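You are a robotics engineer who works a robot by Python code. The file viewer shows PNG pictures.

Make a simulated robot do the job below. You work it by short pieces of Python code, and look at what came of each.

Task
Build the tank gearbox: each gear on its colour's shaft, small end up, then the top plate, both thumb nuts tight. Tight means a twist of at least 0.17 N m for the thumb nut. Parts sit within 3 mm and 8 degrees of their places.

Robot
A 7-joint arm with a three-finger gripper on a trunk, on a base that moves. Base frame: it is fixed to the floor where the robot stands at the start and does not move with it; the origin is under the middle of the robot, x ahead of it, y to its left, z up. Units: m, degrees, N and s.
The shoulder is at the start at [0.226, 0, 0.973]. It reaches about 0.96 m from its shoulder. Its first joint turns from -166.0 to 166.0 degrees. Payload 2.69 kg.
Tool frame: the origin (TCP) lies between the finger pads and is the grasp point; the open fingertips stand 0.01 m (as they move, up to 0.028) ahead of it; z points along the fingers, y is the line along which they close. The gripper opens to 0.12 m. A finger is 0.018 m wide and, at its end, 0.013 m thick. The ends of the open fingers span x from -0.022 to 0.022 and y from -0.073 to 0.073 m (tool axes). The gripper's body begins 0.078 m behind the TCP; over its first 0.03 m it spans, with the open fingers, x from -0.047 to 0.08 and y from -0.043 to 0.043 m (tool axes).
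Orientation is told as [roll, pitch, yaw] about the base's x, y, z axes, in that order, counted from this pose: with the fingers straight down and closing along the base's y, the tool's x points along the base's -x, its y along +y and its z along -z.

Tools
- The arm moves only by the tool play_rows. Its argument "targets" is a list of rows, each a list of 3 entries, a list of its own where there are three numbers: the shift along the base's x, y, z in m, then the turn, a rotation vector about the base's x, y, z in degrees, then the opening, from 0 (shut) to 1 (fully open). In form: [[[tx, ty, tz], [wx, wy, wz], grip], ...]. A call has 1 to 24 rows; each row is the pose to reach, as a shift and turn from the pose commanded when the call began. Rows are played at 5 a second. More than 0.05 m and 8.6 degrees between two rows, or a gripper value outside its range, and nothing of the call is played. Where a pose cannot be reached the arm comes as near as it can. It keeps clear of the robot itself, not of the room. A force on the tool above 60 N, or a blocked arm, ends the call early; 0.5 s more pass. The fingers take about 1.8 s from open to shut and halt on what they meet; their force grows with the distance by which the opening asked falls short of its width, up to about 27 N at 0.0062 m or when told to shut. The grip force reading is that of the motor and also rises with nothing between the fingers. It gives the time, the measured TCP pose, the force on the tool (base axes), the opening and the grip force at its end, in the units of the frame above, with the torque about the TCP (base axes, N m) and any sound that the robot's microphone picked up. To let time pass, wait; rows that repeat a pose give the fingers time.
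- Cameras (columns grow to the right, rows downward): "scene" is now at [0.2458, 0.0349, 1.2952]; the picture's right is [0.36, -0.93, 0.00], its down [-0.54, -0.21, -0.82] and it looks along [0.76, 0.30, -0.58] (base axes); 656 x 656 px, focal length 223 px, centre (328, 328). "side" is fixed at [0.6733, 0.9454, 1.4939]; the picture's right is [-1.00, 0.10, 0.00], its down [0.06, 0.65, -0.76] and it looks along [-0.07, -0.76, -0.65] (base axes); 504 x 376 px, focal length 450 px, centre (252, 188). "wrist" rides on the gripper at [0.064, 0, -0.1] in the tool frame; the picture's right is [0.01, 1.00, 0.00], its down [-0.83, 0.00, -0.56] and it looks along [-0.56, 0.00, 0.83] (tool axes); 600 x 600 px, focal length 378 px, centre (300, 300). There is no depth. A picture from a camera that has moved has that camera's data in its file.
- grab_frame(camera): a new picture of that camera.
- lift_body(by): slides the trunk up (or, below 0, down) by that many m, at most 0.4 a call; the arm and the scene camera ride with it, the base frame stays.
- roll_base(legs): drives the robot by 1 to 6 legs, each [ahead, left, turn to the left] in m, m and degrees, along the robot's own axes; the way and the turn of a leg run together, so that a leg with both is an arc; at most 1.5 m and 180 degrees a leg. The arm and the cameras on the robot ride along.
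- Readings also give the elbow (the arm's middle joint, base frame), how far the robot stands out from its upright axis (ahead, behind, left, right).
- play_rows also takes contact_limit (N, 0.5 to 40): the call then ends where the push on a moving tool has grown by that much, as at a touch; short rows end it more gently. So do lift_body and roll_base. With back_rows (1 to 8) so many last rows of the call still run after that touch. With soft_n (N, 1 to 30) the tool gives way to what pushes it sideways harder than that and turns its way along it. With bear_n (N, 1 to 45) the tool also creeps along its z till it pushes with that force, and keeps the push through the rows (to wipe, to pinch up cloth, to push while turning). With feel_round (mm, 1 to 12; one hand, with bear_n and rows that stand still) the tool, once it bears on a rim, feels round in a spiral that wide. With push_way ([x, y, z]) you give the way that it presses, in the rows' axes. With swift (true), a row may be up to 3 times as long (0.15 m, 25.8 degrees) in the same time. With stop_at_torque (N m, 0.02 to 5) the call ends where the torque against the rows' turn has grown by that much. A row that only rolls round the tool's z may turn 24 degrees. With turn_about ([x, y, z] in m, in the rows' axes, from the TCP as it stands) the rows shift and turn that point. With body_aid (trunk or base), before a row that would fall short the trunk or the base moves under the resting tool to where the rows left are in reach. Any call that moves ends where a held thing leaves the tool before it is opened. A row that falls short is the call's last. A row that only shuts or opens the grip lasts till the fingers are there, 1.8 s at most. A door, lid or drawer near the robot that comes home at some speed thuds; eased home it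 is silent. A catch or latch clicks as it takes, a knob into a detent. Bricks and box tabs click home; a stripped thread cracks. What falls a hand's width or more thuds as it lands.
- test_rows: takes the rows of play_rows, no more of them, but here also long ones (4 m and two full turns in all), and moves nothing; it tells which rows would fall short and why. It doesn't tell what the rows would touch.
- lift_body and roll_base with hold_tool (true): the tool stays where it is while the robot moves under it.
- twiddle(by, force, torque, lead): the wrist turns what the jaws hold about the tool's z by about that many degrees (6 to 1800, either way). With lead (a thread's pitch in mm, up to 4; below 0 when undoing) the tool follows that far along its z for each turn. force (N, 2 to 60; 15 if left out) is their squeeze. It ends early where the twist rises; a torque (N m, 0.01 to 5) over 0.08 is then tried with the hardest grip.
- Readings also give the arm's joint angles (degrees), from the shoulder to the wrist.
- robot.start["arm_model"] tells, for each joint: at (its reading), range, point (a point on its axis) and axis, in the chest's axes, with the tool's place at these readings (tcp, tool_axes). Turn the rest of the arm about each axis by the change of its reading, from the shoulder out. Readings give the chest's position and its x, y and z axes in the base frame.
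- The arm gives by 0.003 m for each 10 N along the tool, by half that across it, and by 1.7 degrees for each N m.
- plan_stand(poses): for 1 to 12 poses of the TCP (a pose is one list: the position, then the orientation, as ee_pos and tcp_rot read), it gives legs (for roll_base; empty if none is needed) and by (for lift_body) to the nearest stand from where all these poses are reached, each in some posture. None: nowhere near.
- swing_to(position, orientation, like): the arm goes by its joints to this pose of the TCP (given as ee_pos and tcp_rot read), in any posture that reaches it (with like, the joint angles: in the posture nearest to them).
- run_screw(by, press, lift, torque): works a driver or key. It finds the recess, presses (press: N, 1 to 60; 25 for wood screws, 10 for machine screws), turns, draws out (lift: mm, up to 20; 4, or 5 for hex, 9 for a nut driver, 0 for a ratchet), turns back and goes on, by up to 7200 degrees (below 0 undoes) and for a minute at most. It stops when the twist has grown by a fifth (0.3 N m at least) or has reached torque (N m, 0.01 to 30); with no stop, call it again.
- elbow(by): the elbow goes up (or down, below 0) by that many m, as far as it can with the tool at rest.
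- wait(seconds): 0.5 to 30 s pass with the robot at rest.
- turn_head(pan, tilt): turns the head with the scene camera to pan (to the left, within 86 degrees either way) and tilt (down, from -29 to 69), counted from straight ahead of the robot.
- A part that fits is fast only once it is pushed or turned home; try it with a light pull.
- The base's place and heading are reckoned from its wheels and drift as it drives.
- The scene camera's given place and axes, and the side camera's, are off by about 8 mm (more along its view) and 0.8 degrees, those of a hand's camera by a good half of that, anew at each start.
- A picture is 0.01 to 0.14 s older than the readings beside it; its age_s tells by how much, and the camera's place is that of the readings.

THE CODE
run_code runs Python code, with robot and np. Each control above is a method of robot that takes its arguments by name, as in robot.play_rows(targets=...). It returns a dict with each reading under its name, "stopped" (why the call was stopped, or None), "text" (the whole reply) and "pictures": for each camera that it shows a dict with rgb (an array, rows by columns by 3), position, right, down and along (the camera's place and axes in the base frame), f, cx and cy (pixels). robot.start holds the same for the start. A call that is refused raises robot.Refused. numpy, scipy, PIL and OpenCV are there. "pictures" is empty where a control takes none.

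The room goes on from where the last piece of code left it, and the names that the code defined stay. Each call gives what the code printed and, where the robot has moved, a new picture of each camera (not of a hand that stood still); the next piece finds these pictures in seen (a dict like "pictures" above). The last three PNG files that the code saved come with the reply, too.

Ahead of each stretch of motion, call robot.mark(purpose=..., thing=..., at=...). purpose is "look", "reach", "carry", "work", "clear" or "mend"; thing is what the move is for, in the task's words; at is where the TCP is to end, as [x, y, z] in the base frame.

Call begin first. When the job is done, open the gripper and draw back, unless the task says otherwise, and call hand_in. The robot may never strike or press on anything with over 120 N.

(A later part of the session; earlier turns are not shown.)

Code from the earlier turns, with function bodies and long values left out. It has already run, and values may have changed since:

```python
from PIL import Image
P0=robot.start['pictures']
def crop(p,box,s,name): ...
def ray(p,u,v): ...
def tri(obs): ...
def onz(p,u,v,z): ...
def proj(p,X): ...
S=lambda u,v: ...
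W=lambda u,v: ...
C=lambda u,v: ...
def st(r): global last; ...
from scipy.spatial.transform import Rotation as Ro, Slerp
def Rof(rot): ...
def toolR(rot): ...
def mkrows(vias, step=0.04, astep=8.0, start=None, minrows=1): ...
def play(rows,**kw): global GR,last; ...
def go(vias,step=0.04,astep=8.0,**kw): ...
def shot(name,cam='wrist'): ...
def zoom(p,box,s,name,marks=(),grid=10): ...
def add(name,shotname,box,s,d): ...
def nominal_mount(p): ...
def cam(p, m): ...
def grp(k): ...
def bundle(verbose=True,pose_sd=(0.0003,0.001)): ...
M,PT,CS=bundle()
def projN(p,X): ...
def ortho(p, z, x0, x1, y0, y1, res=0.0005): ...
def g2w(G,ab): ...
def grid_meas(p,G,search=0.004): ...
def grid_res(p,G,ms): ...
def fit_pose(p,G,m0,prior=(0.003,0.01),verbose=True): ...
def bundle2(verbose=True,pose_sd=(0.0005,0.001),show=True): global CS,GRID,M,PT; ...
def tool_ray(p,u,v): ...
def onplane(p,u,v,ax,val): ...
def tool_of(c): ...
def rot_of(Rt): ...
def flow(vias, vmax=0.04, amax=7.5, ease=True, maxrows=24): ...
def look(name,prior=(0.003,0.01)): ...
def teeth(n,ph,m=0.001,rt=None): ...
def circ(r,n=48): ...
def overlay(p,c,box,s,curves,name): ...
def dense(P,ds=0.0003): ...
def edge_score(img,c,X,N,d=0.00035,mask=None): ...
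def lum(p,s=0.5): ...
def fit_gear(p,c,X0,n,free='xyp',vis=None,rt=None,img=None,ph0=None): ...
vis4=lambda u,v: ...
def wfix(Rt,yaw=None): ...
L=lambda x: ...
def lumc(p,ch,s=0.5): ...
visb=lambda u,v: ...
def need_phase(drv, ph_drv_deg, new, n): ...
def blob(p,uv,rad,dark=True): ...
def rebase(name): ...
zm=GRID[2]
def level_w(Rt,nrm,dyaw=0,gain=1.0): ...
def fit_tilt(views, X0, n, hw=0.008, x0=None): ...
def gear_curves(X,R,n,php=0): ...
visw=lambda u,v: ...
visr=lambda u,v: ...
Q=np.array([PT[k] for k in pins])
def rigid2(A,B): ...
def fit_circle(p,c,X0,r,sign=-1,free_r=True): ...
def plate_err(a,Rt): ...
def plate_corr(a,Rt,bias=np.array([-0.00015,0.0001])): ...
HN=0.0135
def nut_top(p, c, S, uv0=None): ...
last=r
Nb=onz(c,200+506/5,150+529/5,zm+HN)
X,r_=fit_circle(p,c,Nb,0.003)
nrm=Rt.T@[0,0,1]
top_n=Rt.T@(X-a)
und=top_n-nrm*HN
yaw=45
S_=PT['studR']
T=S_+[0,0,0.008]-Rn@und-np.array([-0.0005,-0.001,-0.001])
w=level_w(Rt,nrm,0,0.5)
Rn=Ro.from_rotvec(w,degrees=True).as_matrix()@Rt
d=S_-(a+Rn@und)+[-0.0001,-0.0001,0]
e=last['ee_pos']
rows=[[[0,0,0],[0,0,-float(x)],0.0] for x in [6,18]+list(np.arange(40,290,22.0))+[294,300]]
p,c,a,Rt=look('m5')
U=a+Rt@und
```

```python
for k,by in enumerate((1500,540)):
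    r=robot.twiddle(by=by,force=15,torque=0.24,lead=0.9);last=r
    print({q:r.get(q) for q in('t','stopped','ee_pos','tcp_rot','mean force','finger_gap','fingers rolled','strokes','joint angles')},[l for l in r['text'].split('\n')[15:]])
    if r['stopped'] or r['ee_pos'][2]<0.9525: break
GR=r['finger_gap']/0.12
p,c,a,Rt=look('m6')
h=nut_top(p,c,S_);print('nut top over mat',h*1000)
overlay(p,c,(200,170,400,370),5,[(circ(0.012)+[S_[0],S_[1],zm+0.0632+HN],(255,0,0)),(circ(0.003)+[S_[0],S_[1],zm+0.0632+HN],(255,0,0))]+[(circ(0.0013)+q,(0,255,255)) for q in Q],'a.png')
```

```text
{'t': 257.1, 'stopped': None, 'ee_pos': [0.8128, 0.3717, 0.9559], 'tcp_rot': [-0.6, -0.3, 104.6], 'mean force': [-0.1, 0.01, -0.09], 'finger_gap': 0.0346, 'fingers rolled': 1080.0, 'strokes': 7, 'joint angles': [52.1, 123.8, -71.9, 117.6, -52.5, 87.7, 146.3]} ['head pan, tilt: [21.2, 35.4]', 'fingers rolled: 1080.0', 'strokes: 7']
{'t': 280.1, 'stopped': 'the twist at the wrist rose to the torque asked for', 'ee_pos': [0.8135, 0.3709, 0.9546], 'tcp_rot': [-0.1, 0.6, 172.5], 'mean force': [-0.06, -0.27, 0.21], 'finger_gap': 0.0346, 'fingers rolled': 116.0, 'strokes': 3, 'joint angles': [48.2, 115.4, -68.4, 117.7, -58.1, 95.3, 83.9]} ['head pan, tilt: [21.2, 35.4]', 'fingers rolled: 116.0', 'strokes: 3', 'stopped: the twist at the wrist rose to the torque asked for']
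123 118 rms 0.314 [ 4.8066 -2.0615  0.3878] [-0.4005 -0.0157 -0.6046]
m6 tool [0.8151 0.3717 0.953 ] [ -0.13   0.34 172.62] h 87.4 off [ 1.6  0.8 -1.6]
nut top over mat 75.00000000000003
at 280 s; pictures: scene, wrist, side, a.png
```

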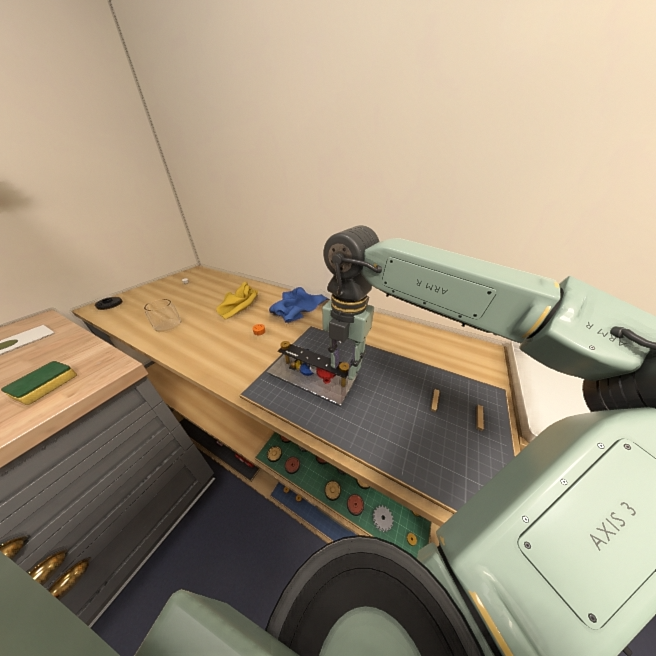

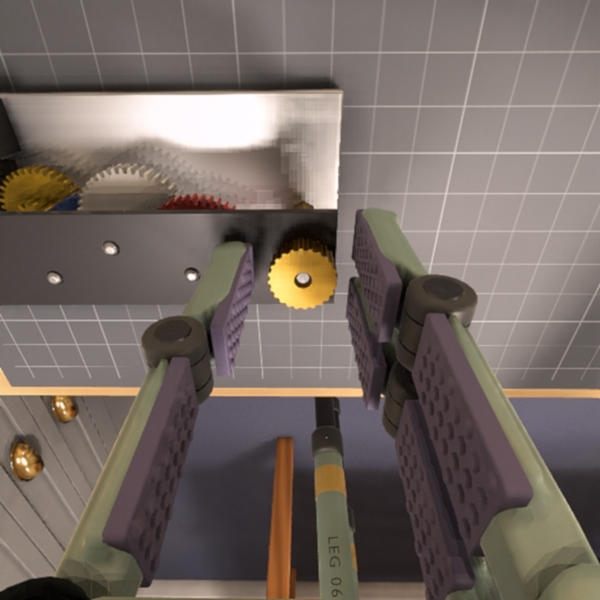

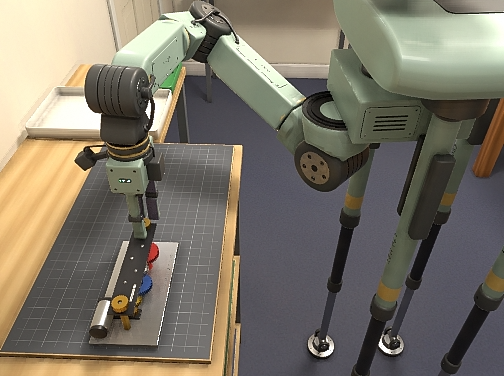

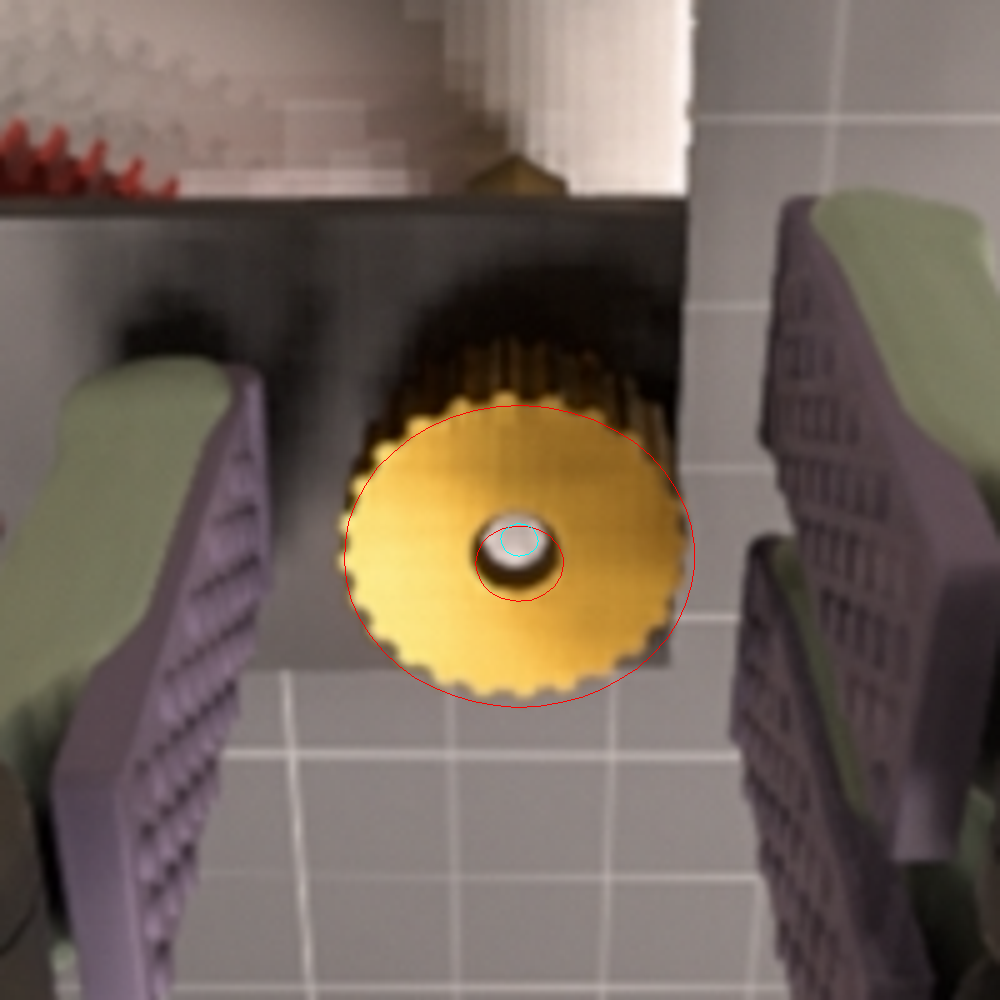

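```python
e=np.array(last['ee_pos']);rt0=last['tcp_rot']
T=np.array([0.755,0.27,1.04])
robot.mark(purpose="clear",thing="gearbox",at=L(T))
rows=flow([(e+[0,0,0.035],rt0,0.35),(e+[-0.02,-0.035,0.075],rt0,0.7),(T,[0,0,rt0[2]],1.0)],vmax=0.025)
print(len(rows),robot.test_rows(targets=rows)['text'])
r=play(rows)
sd=robot.grab_frame(camera='side')['pictures']['side'];zoom(sd,(80,200,200,350),7,'a.png')
sc=robot.grab_frame(camera='scene')['pictures']['scene'];zoom(sc,(260,325,370,415),10,'b.png')
d_=np.abs(sd['rgb'].astype(int)-P0['side']['rgb'].astype(int)).max(2).astype(np.uint8)
Image.fromarray(np.clip(d_.astype(int)*3,0,255).astype(np.uint8)).resize((1008,752)).save('c.png')
```

```text
8 every row is in reach
{'t': 282.1, 'stopped': None, 'ee_pos': [0.7538, 0.2699, 1.0403], 'tcp_rot': [-0.4, 0.2, 172.3], 'contact_force': [0.0, 0.6, 0.5], 'moment': [-0.01, -0.03, -0.02], 'finger_gap': 0.1201, 'grip_force': 0.0, 'joint angles': [63.7, 111.0, -47.9, 119.3, -48.4, 111.3, 80.1]}
["joints allow a turn about the tool's z of: [30.0, -250.0]"]
at 282 s; pictures: scene, wrist, side, a.png, b.png, c.png
```

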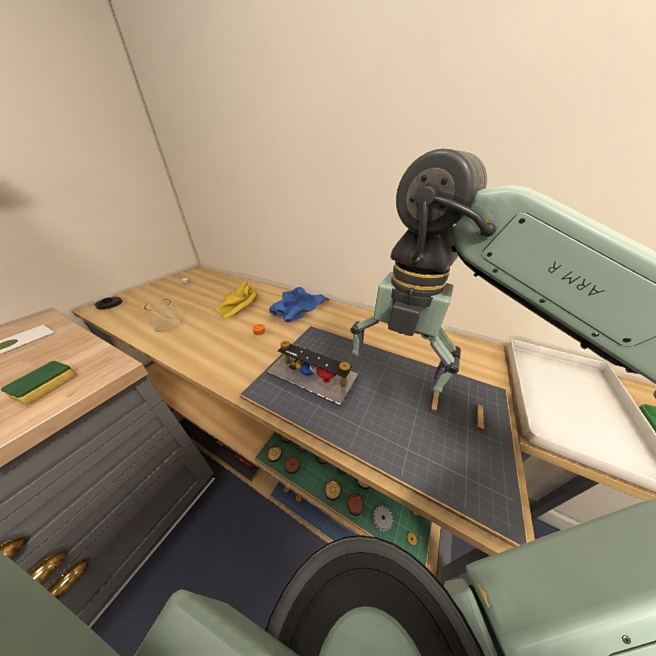

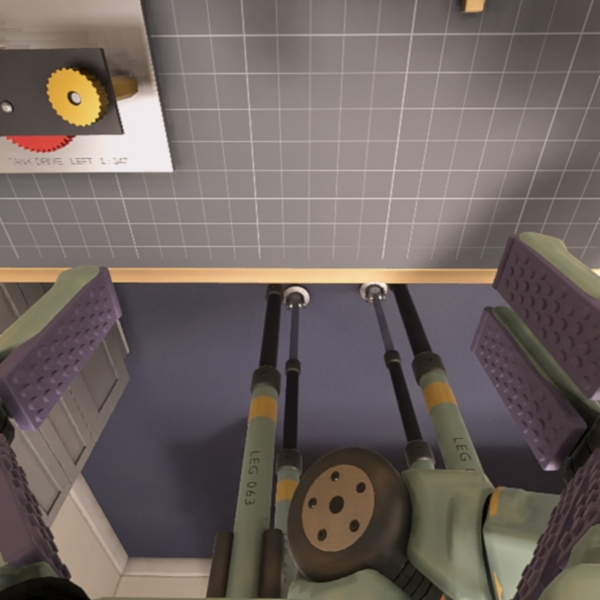

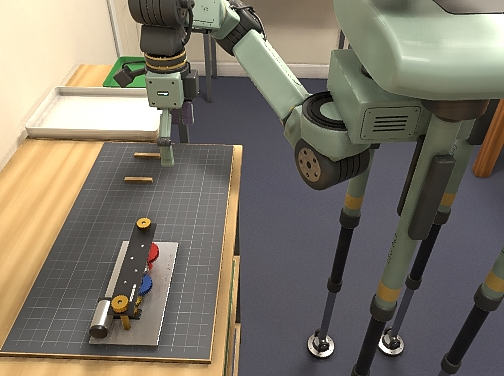

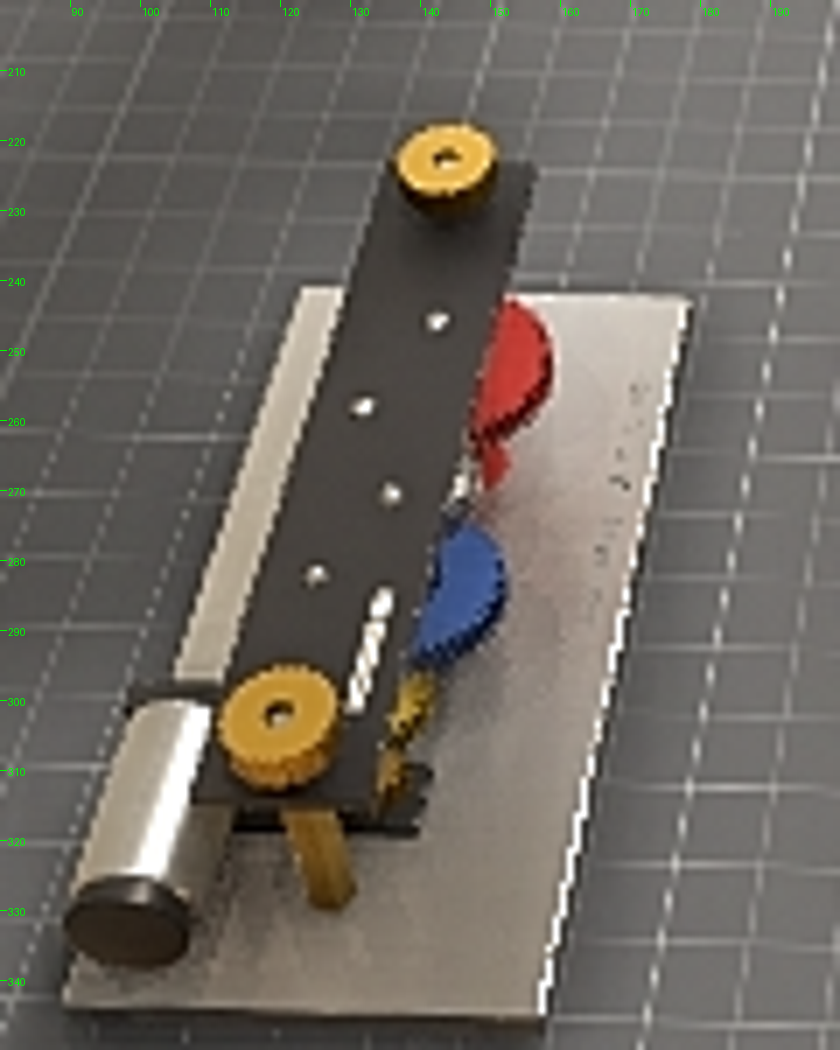

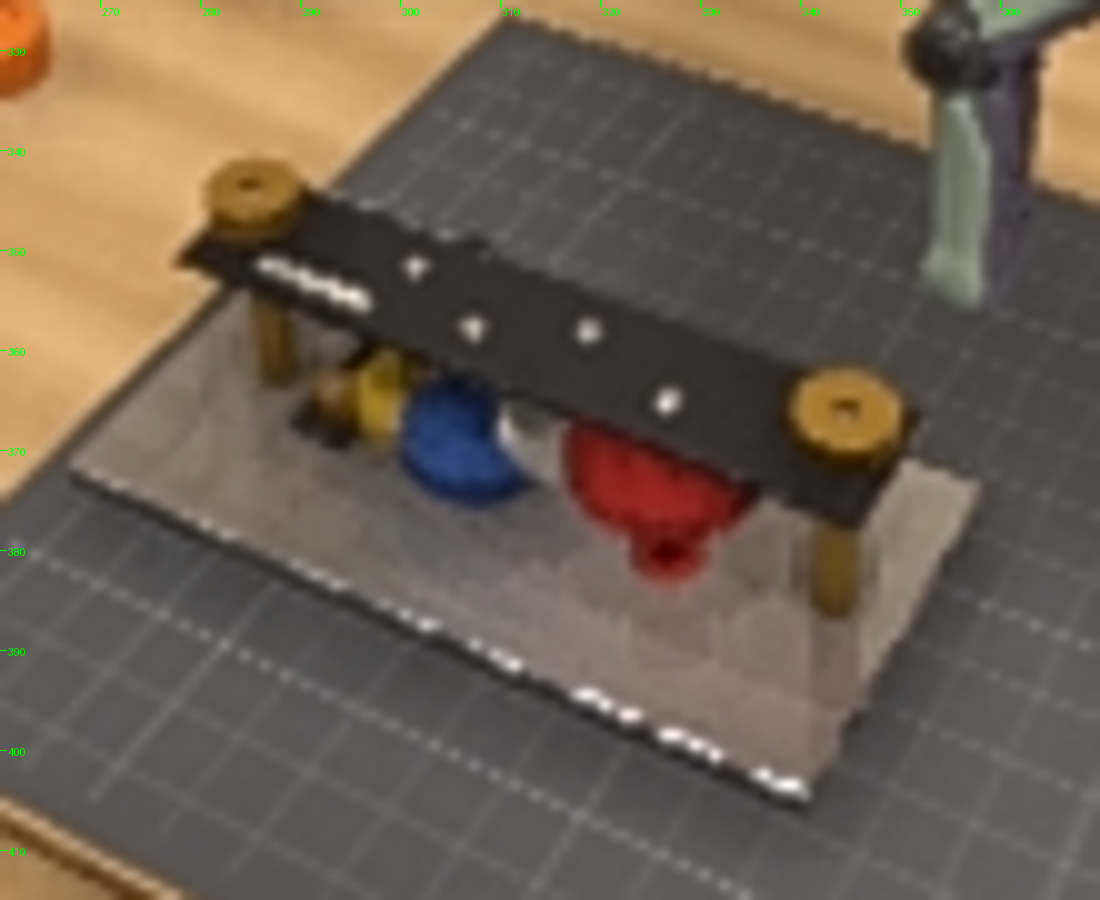

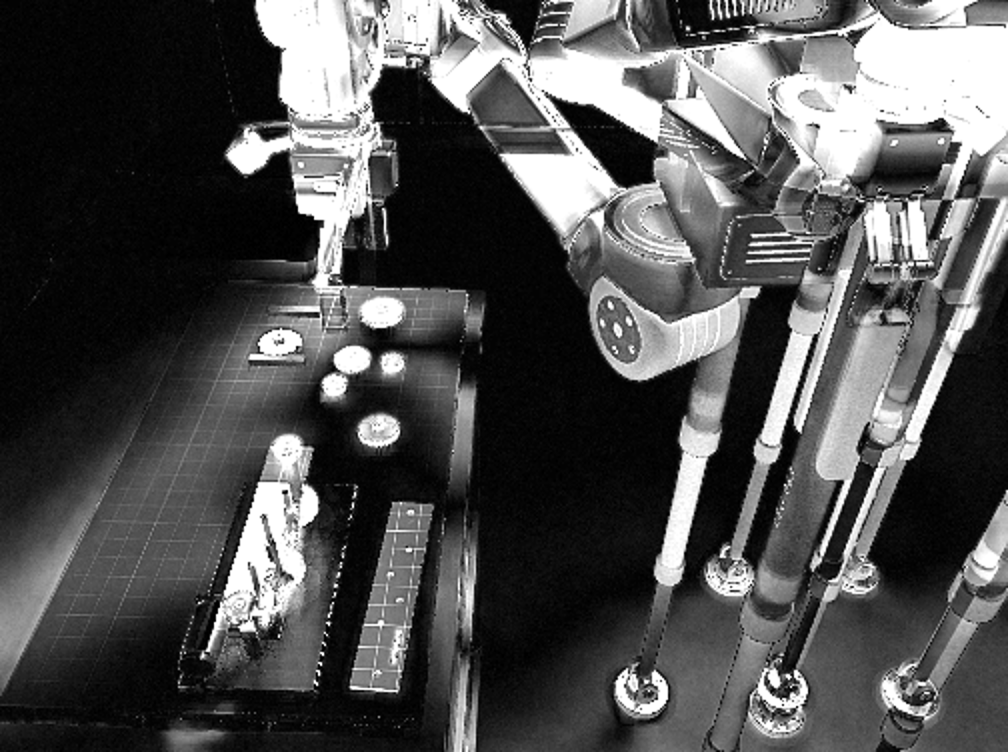

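Request:
hand_in()

```text
Handed in.
```

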